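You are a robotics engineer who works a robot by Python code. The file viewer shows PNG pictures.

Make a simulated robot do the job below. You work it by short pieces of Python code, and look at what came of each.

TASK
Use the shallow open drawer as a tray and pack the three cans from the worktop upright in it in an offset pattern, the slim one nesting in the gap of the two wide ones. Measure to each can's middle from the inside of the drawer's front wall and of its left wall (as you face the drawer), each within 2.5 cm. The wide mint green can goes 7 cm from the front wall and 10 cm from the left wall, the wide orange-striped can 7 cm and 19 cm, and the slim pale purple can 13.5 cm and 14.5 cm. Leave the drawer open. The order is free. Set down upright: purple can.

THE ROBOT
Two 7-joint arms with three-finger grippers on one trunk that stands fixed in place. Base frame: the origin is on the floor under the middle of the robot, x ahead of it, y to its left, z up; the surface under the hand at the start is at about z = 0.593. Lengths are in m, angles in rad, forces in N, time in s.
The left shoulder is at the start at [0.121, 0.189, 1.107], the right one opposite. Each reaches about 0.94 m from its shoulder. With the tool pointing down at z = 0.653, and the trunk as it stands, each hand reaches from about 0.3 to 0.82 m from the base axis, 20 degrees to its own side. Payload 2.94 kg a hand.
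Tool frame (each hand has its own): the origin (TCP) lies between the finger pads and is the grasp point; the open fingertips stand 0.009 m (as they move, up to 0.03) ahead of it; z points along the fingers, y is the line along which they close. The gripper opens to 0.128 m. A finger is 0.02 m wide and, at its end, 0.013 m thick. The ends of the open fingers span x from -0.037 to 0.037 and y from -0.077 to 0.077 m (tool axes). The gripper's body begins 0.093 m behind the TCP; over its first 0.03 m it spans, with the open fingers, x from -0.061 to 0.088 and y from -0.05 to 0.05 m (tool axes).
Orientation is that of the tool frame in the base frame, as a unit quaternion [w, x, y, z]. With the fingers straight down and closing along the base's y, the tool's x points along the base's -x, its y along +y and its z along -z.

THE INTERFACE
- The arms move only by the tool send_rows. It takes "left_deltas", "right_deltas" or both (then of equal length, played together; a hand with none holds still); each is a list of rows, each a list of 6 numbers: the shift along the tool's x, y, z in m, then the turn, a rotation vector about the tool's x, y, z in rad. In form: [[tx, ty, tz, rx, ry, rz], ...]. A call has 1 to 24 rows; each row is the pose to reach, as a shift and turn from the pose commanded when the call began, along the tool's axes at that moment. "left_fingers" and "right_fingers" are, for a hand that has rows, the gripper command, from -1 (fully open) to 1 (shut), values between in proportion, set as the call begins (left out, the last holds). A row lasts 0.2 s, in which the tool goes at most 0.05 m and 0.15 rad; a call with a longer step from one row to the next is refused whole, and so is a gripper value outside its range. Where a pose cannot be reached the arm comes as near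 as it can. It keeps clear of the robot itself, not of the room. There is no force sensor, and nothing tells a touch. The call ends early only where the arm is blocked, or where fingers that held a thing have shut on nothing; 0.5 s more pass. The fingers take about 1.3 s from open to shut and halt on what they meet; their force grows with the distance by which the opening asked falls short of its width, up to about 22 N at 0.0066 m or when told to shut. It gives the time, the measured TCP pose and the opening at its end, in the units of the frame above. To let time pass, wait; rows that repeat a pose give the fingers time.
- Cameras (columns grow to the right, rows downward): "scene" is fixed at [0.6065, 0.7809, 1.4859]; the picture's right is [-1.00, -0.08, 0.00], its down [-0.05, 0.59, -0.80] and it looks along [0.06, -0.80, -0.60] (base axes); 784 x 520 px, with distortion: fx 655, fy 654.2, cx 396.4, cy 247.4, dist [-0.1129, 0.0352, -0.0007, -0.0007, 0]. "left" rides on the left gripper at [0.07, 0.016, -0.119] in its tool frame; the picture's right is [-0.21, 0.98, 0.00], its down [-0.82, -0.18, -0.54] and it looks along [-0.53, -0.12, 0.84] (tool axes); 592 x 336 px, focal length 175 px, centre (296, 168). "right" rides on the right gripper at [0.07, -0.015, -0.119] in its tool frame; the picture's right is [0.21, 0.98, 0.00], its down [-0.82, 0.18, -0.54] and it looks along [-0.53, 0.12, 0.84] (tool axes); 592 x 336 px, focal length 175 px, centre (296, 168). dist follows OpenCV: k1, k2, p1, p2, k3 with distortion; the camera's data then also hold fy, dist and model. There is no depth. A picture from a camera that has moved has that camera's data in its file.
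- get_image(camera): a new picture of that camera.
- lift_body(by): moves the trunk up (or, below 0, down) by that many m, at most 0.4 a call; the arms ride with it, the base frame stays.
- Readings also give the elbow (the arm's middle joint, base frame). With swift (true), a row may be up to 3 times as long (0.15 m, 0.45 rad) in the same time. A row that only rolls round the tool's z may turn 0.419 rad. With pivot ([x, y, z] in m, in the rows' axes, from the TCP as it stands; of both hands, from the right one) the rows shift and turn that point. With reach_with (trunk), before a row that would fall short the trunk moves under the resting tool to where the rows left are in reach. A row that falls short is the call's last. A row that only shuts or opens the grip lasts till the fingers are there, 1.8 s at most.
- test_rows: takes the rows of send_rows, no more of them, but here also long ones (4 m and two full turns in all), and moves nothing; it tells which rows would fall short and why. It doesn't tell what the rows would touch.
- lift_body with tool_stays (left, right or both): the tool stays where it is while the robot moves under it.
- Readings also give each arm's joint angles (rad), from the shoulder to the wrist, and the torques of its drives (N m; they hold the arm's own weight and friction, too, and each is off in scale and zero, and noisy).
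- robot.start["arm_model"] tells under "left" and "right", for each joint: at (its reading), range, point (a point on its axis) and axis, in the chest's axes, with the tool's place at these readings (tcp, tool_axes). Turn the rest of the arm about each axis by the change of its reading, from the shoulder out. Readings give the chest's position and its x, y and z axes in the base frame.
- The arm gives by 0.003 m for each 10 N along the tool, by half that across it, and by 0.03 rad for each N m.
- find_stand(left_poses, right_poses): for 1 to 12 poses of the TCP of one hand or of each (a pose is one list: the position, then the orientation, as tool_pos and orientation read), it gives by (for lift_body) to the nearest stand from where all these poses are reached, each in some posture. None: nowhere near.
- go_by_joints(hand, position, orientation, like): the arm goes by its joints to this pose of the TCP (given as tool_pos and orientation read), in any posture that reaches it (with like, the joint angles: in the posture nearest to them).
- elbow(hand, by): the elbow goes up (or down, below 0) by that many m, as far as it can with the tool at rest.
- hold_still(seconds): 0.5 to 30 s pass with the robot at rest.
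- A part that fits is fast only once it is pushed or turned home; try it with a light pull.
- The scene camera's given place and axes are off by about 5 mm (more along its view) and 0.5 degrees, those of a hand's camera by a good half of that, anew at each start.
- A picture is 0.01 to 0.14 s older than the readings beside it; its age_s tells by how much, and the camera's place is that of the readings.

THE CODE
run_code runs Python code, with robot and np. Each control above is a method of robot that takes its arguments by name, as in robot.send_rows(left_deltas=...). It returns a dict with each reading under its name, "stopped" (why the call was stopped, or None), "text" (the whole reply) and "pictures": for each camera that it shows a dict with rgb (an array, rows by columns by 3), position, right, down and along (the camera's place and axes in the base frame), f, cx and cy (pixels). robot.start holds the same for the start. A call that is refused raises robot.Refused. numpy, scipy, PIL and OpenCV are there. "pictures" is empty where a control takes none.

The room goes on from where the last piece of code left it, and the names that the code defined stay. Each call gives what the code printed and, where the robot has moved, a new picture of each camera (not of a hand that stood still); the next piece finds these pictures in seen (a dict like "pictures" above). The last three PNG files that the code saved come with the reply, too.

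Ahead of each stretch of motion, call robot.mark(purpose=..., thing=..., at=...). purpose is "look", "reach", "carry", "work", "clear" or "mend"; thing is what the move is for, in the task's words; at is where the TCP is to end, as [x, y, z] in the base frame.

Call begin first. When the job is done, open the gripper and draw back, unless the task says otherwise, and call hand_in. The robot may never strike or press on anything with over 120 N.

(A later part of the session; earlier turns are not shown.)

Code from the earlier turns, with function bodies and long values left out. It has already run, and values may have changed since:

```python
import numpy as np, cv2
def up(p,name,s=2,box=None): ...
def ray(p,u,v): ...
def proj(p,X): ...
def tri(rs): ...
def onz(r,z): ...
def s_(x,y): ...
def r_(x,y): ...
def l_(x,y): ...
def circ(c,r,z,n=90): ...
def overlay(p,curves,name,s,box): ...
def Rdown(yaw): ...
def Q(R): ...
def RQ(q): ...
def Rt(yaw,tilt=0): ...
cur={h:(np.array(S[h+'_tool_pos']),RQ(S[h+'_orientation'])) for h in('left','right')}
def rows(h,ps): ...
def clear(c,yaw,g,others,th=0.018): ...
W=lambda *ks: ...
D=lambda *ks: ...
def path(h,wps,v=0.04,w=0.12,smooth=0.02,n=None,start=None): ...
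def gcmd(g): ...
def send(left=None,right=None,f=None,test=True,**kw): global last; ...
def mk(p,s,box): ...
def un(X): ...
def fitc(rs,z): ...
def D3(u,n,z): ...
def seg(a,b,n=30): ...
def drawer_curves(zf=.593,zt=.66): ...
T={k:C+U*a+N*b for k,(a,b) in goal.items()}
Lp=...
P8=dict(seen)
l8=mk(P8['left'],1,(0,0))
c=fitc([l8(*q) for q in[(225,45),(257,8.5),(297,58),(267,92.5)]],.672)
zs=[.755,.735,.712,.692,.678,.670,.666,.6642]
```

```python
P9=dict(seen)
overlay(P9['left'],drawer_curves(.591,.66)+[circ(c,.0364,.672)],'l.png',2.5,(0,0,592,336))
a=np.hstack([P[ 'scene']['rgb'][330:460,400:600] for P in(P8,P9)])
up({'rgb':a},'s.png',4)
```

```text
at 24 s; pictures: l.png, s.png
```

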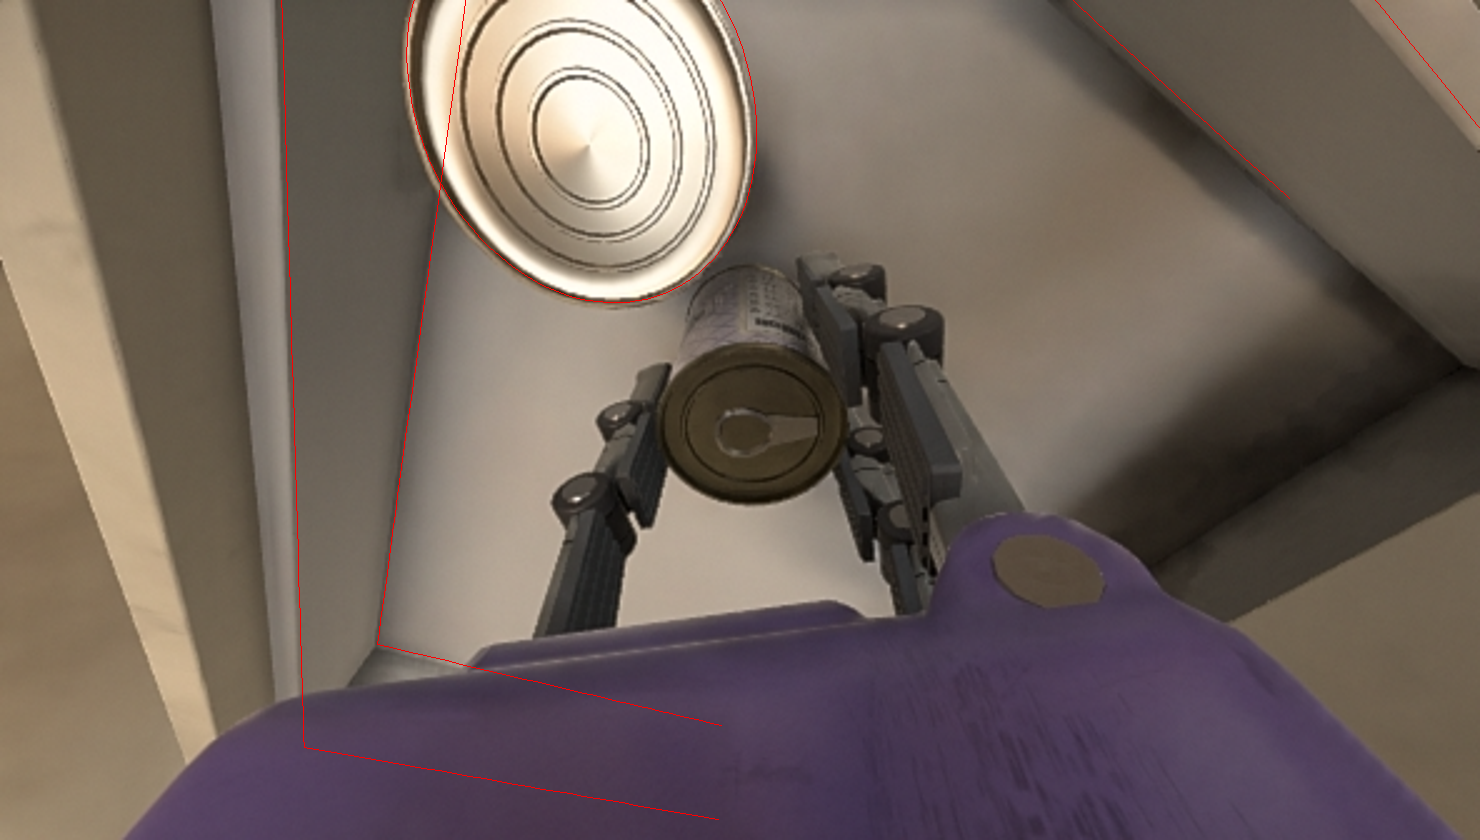

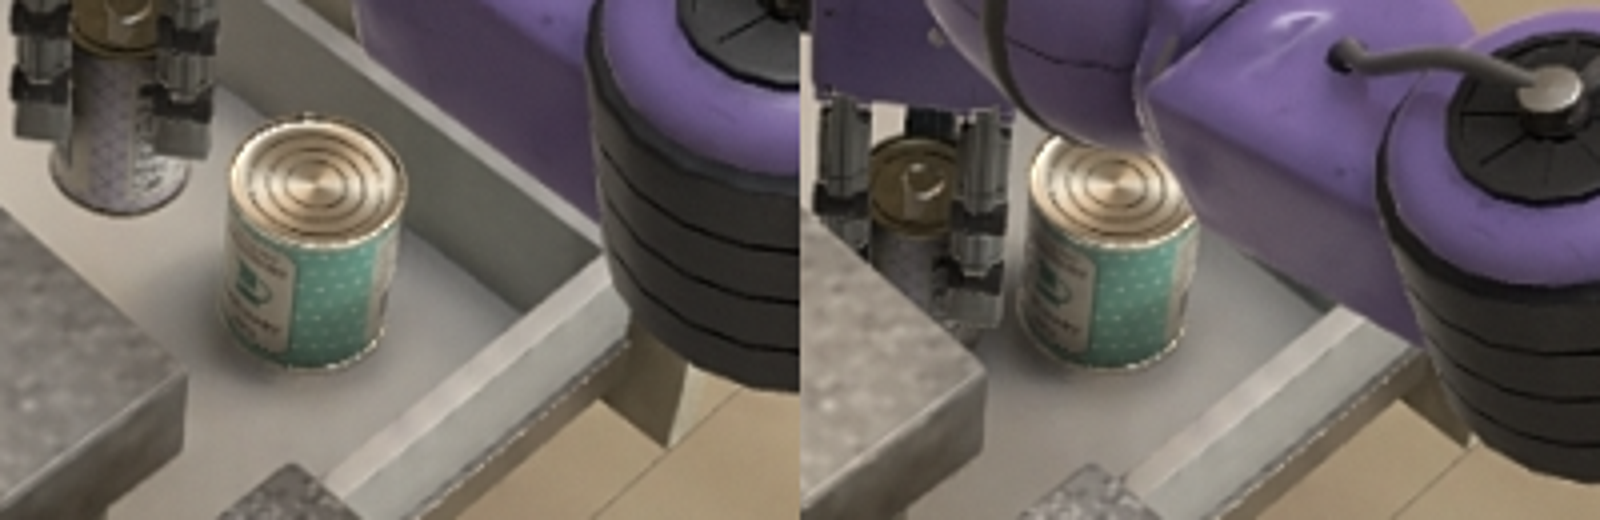

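```python
for tl in(6,8,10):
    seq=[([.611,.043,.78],Rt(-5)),([.635,.10,1.012],Rt(0,tl)),([.795,.285,1.012],Rt(0,tl)),([.821,.2965,.99],Rt(0,tl)),([.821,.2965,.955],Rt(0,tl)),([.812,.288,1.0],Rt(0,tl)),([.62,.06,1.0],Rt(-45,tl)),([.597,-.033,.83],Rt(-90,tl)),([.597,-.033,.677],Rt(-90,tl))]
    print(tl,robot.test_rows(left_deltas=rows('left',seq))['text'])
```

```text
6 left hand would fall short: row 4 (row 4: the arm would meet the robot's body; short by 0.024 m and 0.0 rad; another posture of the arm reaches the last pose; with reach_with the robot looks for a place from which the rows are in reach)
8 every row is in reach
10 every row is in reach
at 24 s; pictures: scene
```

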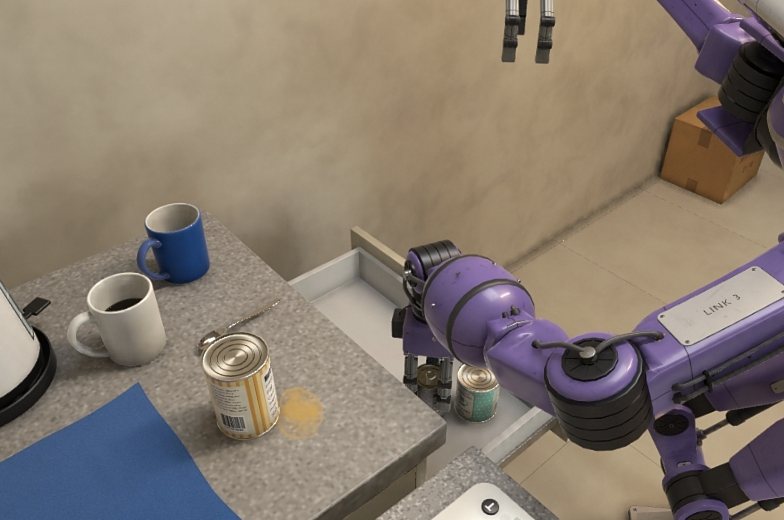

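```python
TL=9
robot.mark(purpose='clear',thing='slim pale purple can',at=[.611,.043,.75])
send([(np.array([.611,.043,.6655]),Rt(-5))],f=gcmd(.085),test=False)
robot.mark(purpose='reach',thing='wide orange-striped can',at=[.821,.2965,.955])
Lp=path('left',[([.611,.043,.79],Rt(-5)),([.635,.10,1.012],Rt(0,TL)),([.798,.289,1.012],Rt(0,TL))],v=0.045,smooth=0.027)
send(Lp,f=gcmd(.108))
```

```text
{'stopped': None, 't': 25.3, 'left_tool_pos': [0.6105, 0.0423, 0.6662], 'left_orientation': [0.0, 0.044, 0.999, 0.001], 'left_finger_gap': 0.0847, 'left_joint angles': [1.644, 0.798, -1.246, 1.525, 1.239, -1.391, 1.019], 'left_joint torques': [24.05, 7.5, 10.91, 3.29, 0.05, -0.1, -0.02], 'left_elbow': [0.4357, 0.3203, 0.9752], 'chest position': [0.0724, -0.0001, 1.1033]}
err [-0.0005 -0.0007  0.0007] [ 0.1145 -0.005  -0.0438]
{'stopped': None, 't': 29.0, 'left_tool_pos': [0.7969, 0.2899, 1.0122], 'left_orientation': [0.077, -0.001, 0.997, -0.001], 'left_finger_gap': 0.1078, 'left_joint angles': [2.065, 1.016, -0.925, 0.867, 1.328, -1.752, 0.286], 'left_joint torques': [26.29, 8.39, 7.89, 2.67, -0.16, 0.38, -0.03], 'left_elbow': [0.4428, 0.3541, 1.142], 'chest position': [0.0716, 0.0004, 1.1034]}
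err [-0.0011  0.0009  0.0002] [-0.1232  0.1674  0.1053]
at 29 s; pictures: scene, left
```

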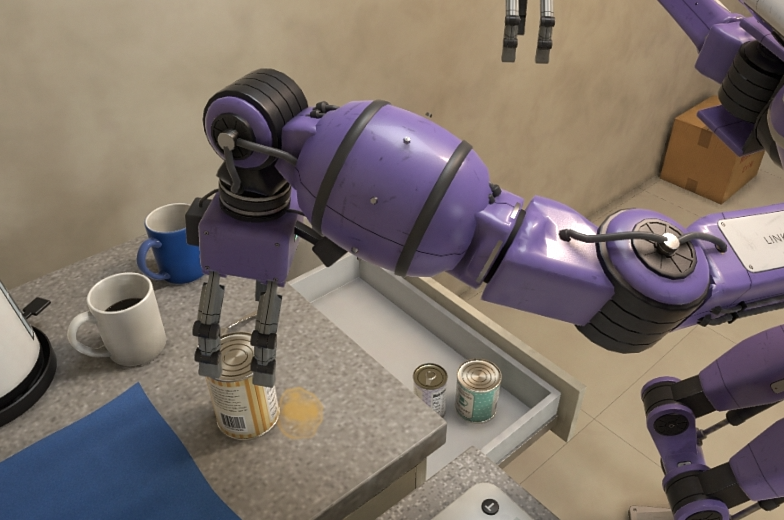

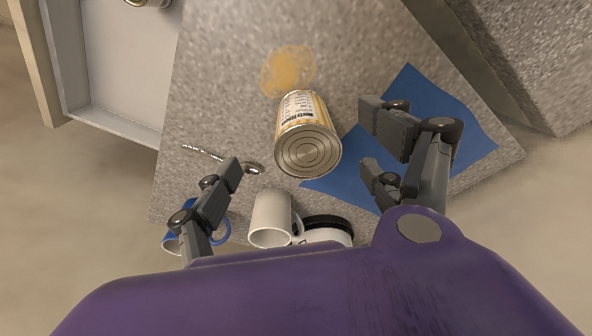

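```python
P10=dict(seen)
overlay(P10['left'],[circ([.8225,.2985],.037,z) for z in(.868,.968)],'l.png',9,(255,80,365,190))
```

```text
at 29 s; pictures: l.png
```

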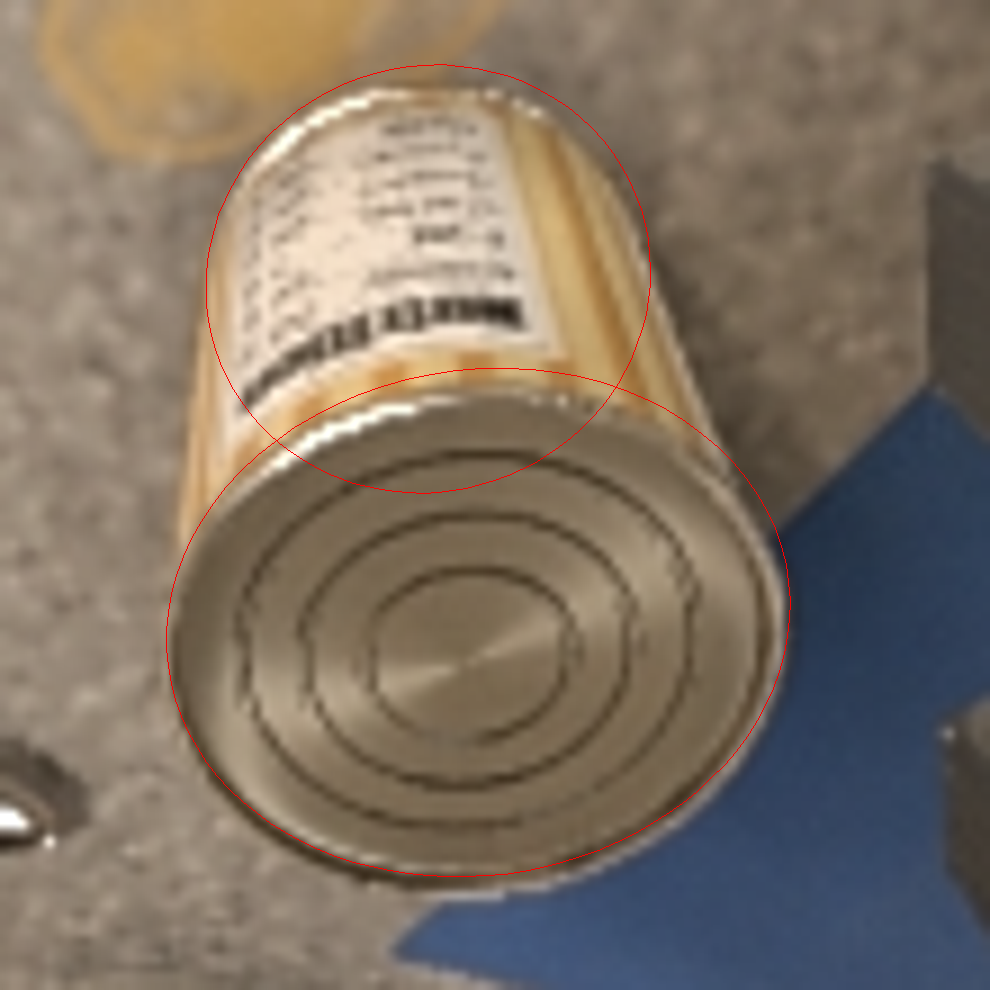

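```python
l10=mk(P10['left'],9,(255,80))
print(fitc([l10(*q) for q in[(167,660),(490,388),(788,625),(460,898)]],.968))
send(path('left',[([.820,.296,.982],Rt(0,TL)),([.823,.296,.955],Rt(0,TL))],v=0.018,smooth=0.006))
```

```text
[0.8256 0.2979 0.0376]
{'stopped': None, 't': 30.6, 'left_tool_pos': [0.8227, 0.2956, 0.9543], 'left_orientation': [0.078, -0.001, 0.997, 0.0], 'left_finger_gap': 0.1078, 'left_joint angles': [2.018, 0.937, -0.932, 0.716, 1.286, -1.648, 0.201], 'left_joint torques': [27.58, 9.17, 7.49, 3.24, -0.06, 0.37, -0.01], 'left_elbow': [0.4585, 0.3311, 1.1193], 'chest position': [0.0718, 0.0003, 1.1034]}
err [-0.0003 -0.0004 -0.0007] [-0.009   0.0532  0.1142]
at 31 s; pictures: scene, left
```

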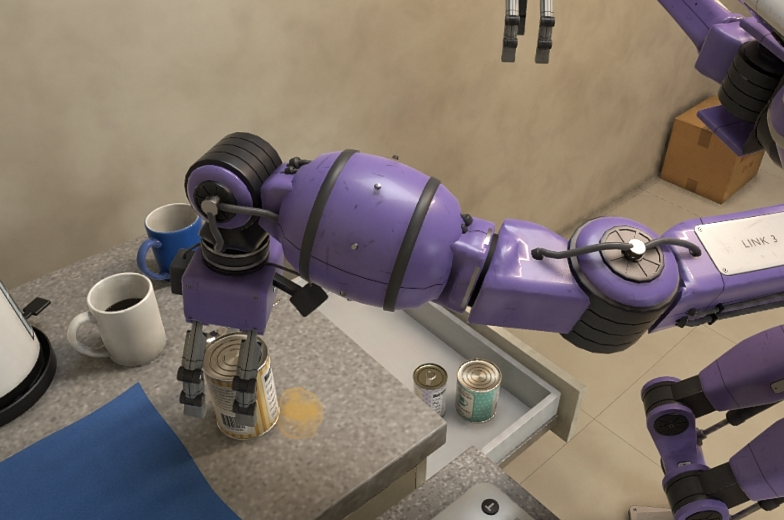

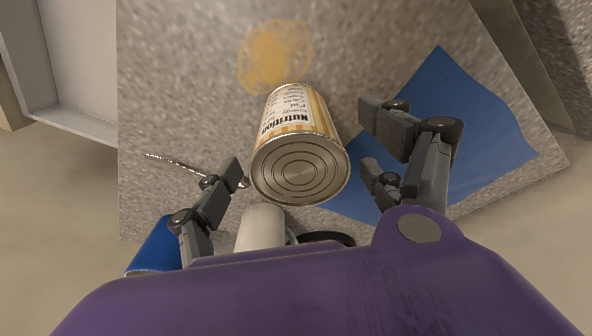

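```python
P11=dict(seen)
send([cur['left']],f=1.0,test=False)
```

```text
{'stopped': None, 't': 32.0, 'left_tool_pos': [0.8227, 0.2958, 0.9545], 'left_orientation': [0.078, -0.001, 0.997, 0.0], 'left_finger_gap': 0.0721, 'left_joint angles': [2.018, 0.937, -0.932, 0.717, 1.286, -1.648, 0.201], 'left_joint torques': [27.8, 8.86, 7.22, 2.93, -0.07, 0.29, -0.05], 'left_elbow': [0.4585, 0.3311, 1.1193], 'chest position': [0.0717, 0.0004, 1.1034]}
err [-0.0003 -0.0002 -0.0005] [-0.009   0.0532  0.1142]
at 32 s; pictures: scene, left
```

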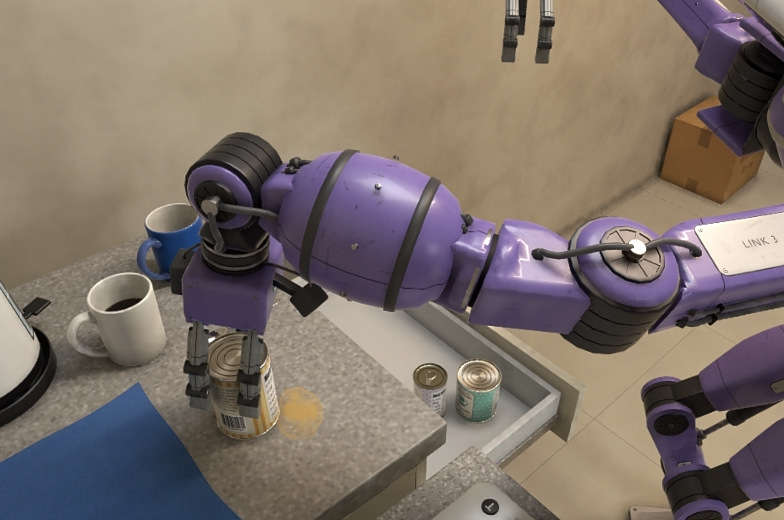

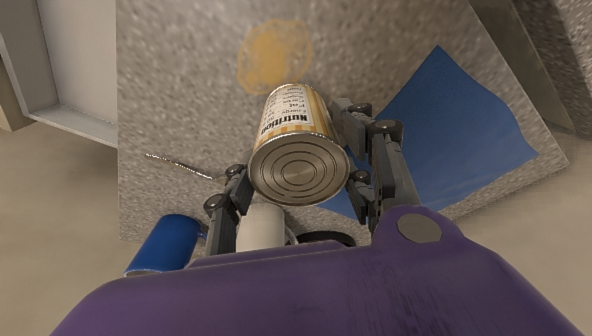

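```python
P12=dict(seen)
robot.mark(purpose='carry',thing='wide orange-striped can',at=[.596,-.0305,.677])
Lp=path('left',[([.812,.287,1.003],Rt(0,TL)),([.625,.055,1.005],Rt(-52,TL)),([.596,-.0305,.83],Rt(-88,TL)),([.596,-.0305,.785],Rt(-88,TL))],v=0.04,smooth=0.022)
print(len(Lp));print(np.array([[*un(p),p[2]] for p,_ in Lp]))
send(Lp)
```

```text
18
[[0.1169 0.4565 0.967 ]
 [0.1167 0.4466 0.988 ]
 [0.1188 0.4189 1.0021]
 [0.1227 0.3818 1.0034]
 [0.1268 0.344  1.0037]
 [0.1308 0.3062 1.0039]
 [0.1349 0.2683 1.0042]
 [0.139  0.2305 1.0045]
 [0.143  0.1928 1.0045]
 [0.1477 0.1587 0.9995]
 [0.1541 0.1374 0.9763]
 [0.1614 0.1221 0.9446]
 [0.1688 0.1071 0.9123]
 [0.1761 0.0922 0.88  ]
 [0.1831 0.078  0.8474]
 [0.1868 0.0706 0.8174]
 [0.1875 0.0693 0.7959]
 [0.1876 0.0691 0.785 ]]
{'stopped': None, 't': 36.1, 'left_tool_pos': [0.5956, -0.0313, 0.7847], 'left_orientation': [0.058, 0.69, 0.719, -0.057], 'left_finger_gap': 0.0721, 'left_joint angles': [1.716, 0.785, -1.059, 1.674, 1.347, -1.499, -0.314], 'left_joint torques': [26.09, 6.99, 13.33, 3.74, 0.04, 0.6, -0.01], 'left_elbow': [0.4488, 0.3108, 0.9989], 'chest position': [0.0721, 0.0003, 1.103]}
err [-0.0004 -0.0008 -0.0003] [-0.3338  0.0978  0.3495]
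at 36 s; pictures: scene, left
```

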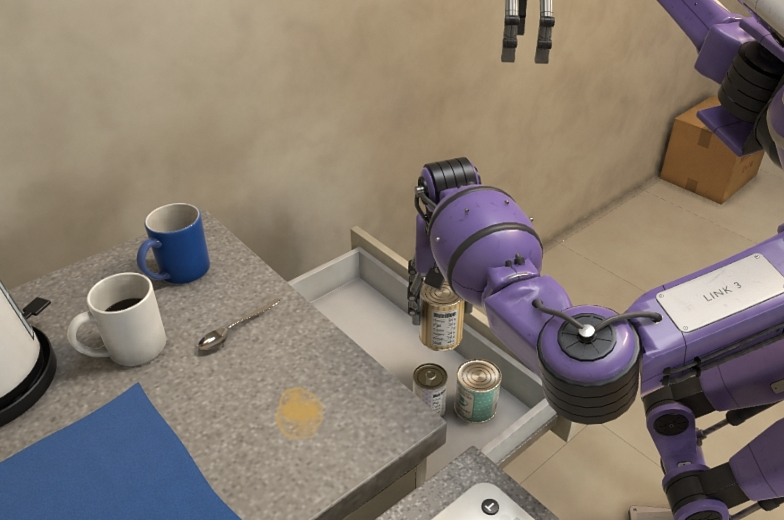

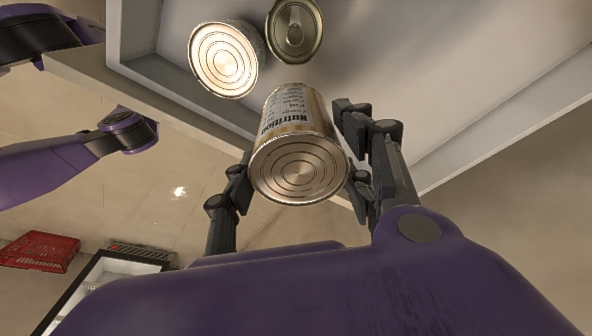

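```python
P13=dict(seen)
overlay(P13['left'],drawer_curves(.591,.66)+[circ(T['mint'],.0367,.672),circ(T['purple'],.0285,.679)]+[circ(T['orange'],.0373,z) for z in(.798,.698)],'l.png',4,(100,0,440,220))
```

```text
at 36 s; pictures: l.png
```

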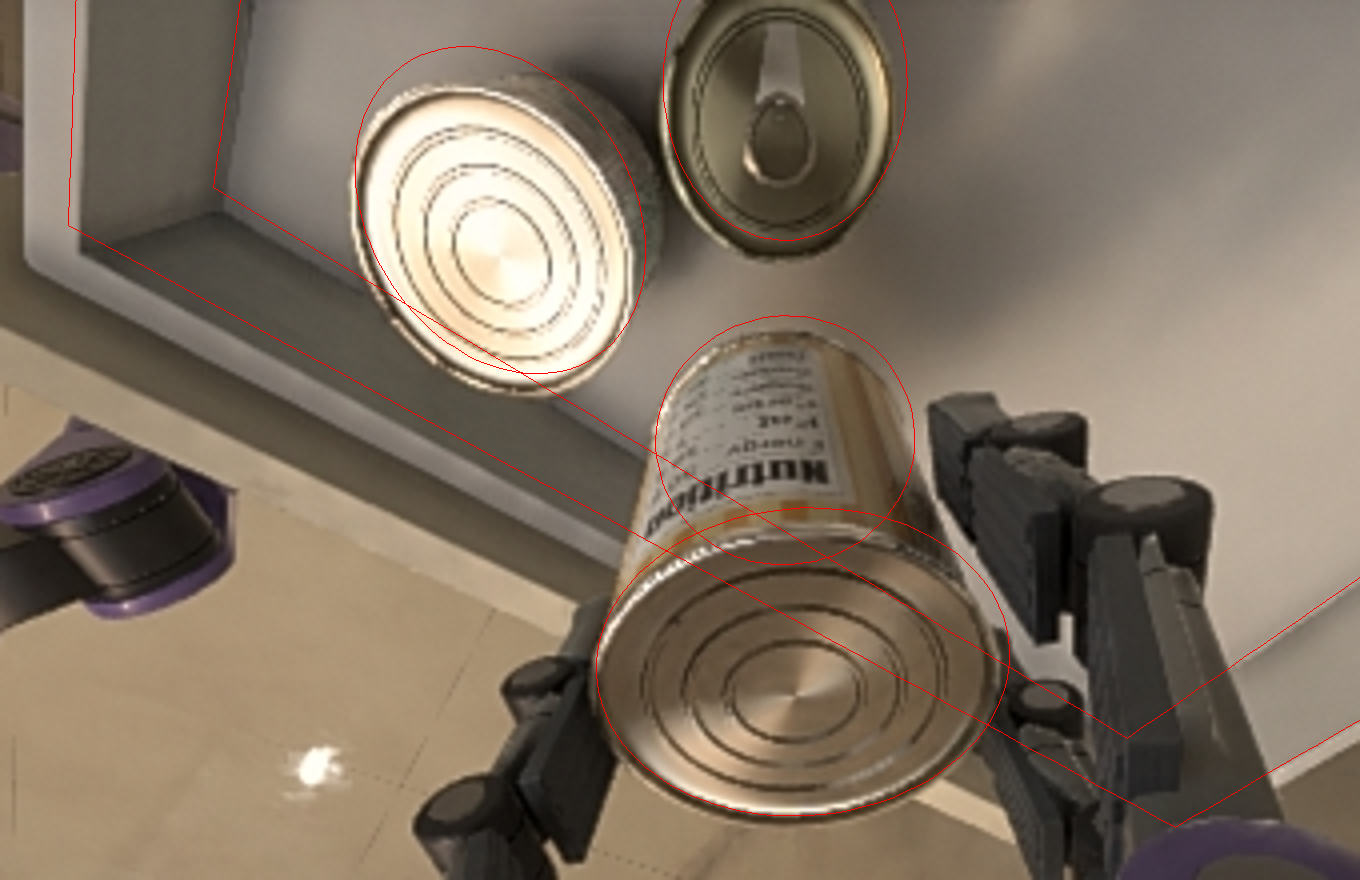

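```python
l13=mk(P13['left'],4,(100,0))
cb=onz(l13(222,210),.591);ct=onz(l13(80,248),.66);print(un(cb),un(ct))
m=fitc([l13(*q) for q in[(348,200),(455,84),(636,270),(530,398),(570,135),(400,335)]],.672)
p=fitc([l13(*q) for q in[(660,110),(780,260),(897,110),(700,10),(865,15)]],.679)
o=fitc([l13(*q) for q in[(592,680),(795,523),(1002,680),(795,825)]],.798)
for x in(m,p,o):print(x,un(x)-un(ct))
print('gaps',np.linalg.norm(m[:2]-o[:2])-.074,np.linalg.norm(p[:2]-o[:2])-.066,np.linalg.norm(p[:2]-m[:2])-.0652)
print(onz(l13(785,330),.698)[1]-o[1])
for y in(-80,-84,-88,-92,-96):print(y,clear(o[:2]+[-.002,.002],y,.088,[(m[:2],.0367),(p[:2],.0285)]))
```

```text
[ 0.0033 -0.0055] [ 0.0027 -0.0047]
[0.5294 0.026  0.0372] [0.0978 0.0666]
[0.6102 0.041  0.0278] [0.1443 0.1343]
[ 0.5969 -0.0342  0.0376] [0.1882 0.0718]
gaps 0.01647364821828641 0.010376656023724382 0.016971674676395987
0.03616139149559779
-80 7
-84 11
-88 13
-92 9
-96 4
at 36 s; pictures: none, as the robot has not moved
```

```python
zs=[.775,.756,.733,.711,.694,.684,.679,.6768]
ys_=[-.032]+[-.0335]*7
send([(np.array([.5965,y,z]),Rt(-88,TL+.3)) for y,z in zip(ys_,zs)])
```

```text
{'stopped': None, 't': 37.8, 'left_tool_pos': [0.5971, -0.0347, 0.677], 'left_orientation': [0.057, 0.69, 0.719, -0.056], 'left_finger_gap': 0.0721, 'left_joint angles': [1.599, 0.709, -1.143, 1.545, 1.223, -1.346, -0.382], 'left_joint torques': [24.72, 5.37, 11.8, 4.89, 0.13, 0.58, -0.03], 'left_elbow': [0.434, 0.2989, 0.9497], 'chest position': [0.0719, 0.0004, 1.103]}
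err [ 0.0006 -0.0012  0.0002] [0.1276 0.112  0.3495]
at 38 s; pictures: scene, left
```

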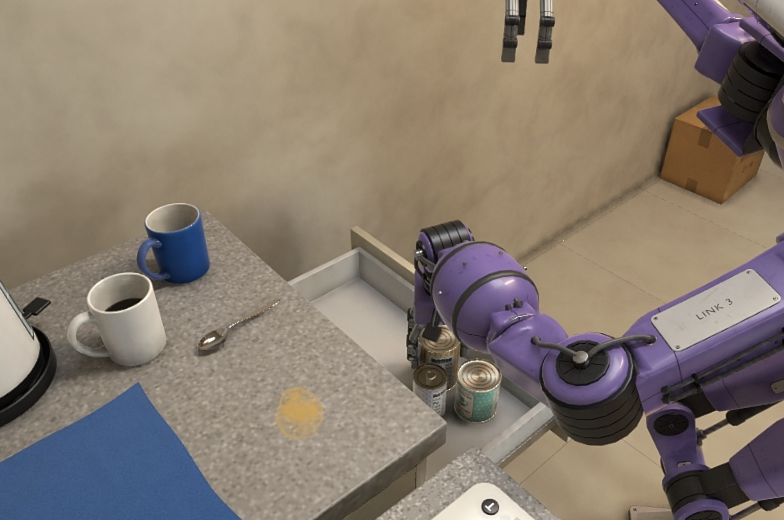

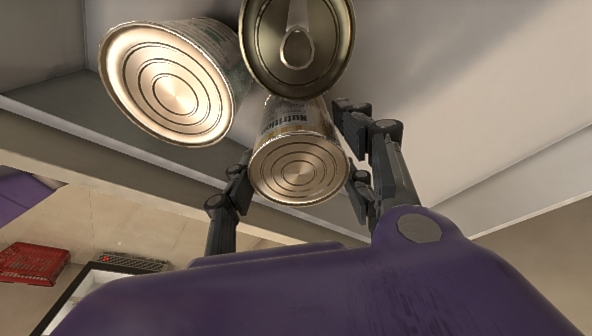

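```python
robot.mark(purpose='clear',thing='wide orange-striped can',at=[.57,-.02,.88])
R=Rt(-88,TL+.3)
send([(np.array([.5965,-.0335,.676]),R)],f=gcmd(.091),test=False)
send(path('left',[([.5965,-.0335,.78],R),([.57,-.02,.88],R)],v=.035,smooth=.015))
```

```text
{'stopped': None, 't': 39.0, 'left_tool_pos': [0.5967, -0.0355, 0.6763], 'left_orientation': [0.06, 0.693, 0.717, -0.056], 'left_finger_gap': 0.0903, 'left_joint angles': [1.597, 0.707, -1.145, 1.543, 1.22, -1.34, -0.389], 'left_joint torques': [23.19, 6.28, 11.03, 4.5, 0.01, 0.39, -0.01], 'left_elbow': [0.4346, 0.2994, 0.9504], 'chest position': [0.0717, 0.0004, 1.103]}
err [ 0.0002 -0.002   0.0003] [-0.1033 -0.1671 -0.0364]
{'stopped': None, 't': 41.2, 'left_tool_pos': [0.57, -0.0193, 0.8805], 'left_orientation': [0.058, 0.693, 0.717, -0.055], 'left_finger_gap': 0.0903, 'left_joint angles': [1.81, 0.86, -0.965, 1.815, 1.477, -1.637, -0.22], 'left_joint torques': [23.93, 5.82, 11.84, 2.07, 0.14, 0.26, -0.02], 'left_elbow': [0.4539, 0.328, 1.0454], 'chest position': [0.0718, 0.0004, 1.103]}
err [0.     0.0007 0.0005] [ 0.1374 -0.0822 -0.0426]
at 41 s; pictures: scene, left
```

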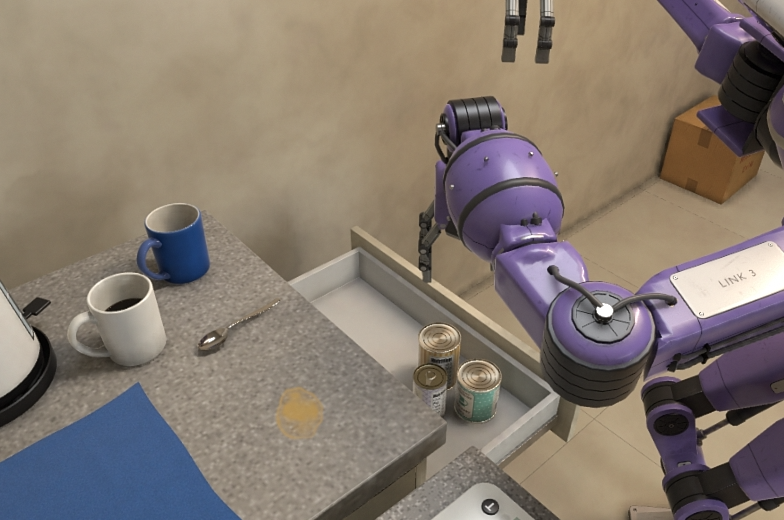

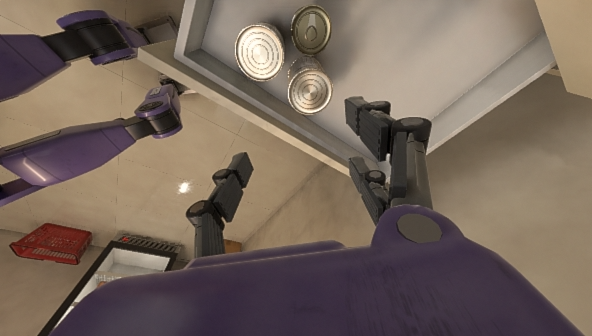

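```python
PF={k:robot.get_image(camera=k)['pictures'][k] for k in('scene','left')}
zt={'mint':.672,'orange':.691,'purple':.679}
for cam,cn,q in[('left',(185,54.5),{'mint':(260.3,54),'orange':(310,93),'purple':(311,31.5)}),('scene',(550.7,392),{'mint':(479,375.5),'orange':(439.5,337.5),'purple':(429.5,375.5)})]:
    c0=un(onz(ray(PF[cam],*cn),.66))
    print(cam,{k:np.round((un(onz(ray(PF[cam],*v),zt[k]))-c0)*100,1) for k,v in q.items()})
up(PF['left'],'l.png',6,(160,0,360,130));up(PF['scene'],'s.png',6,(390,300,590,440))
```

```text
left {'mint': array([9.6, 6.9]), 'orange': array([18.9,  7. ]), 'purple': array([14.2, 13.4])}
scene {'mint': array([9.7, 7.1]), 'orange': array([19.1,  7.3]), 'purple': array([14.6, 13.8])}
at 41 s; pictures: l.png, s.png
```

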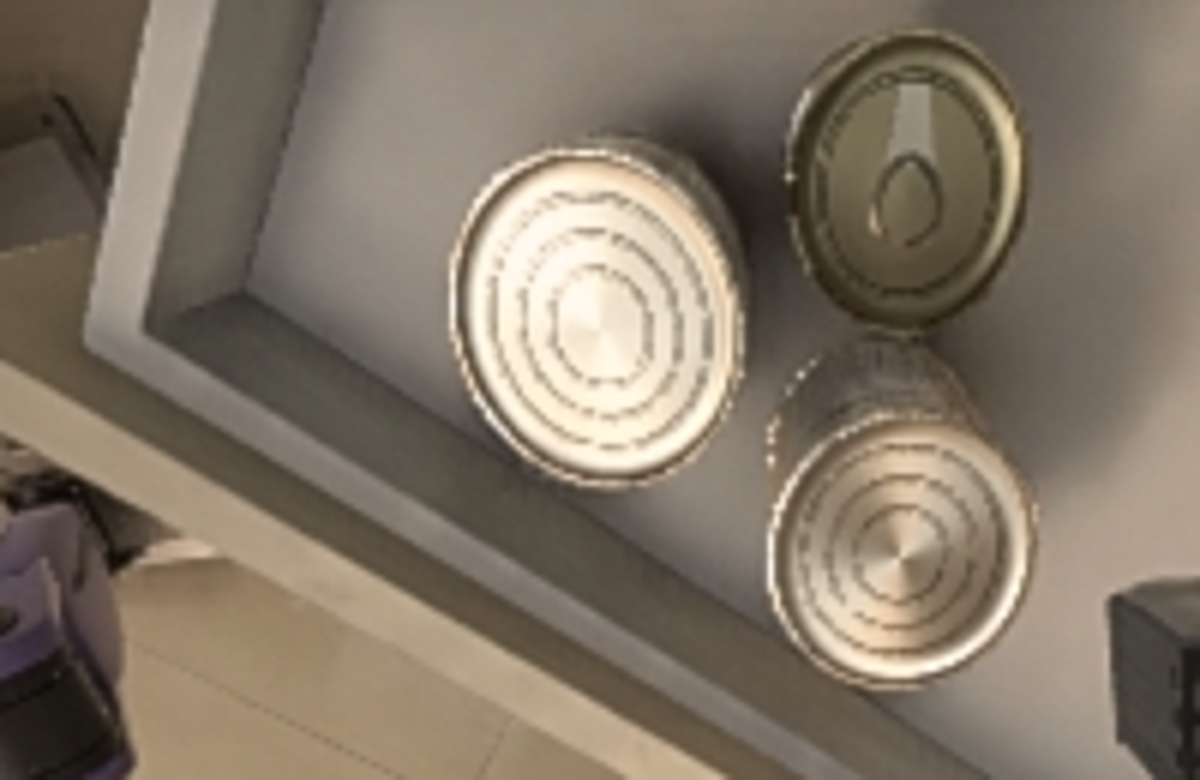

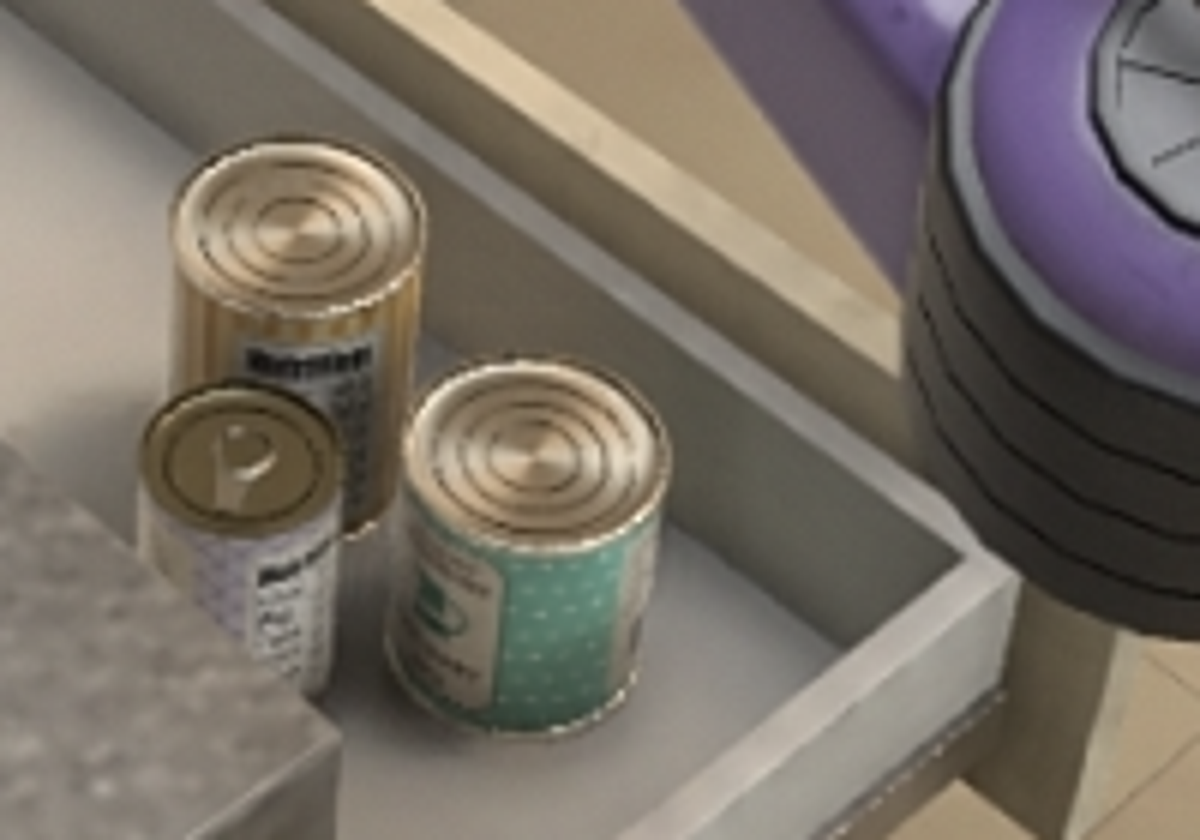

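Request:
hand_in()

```text
Handed in.
```

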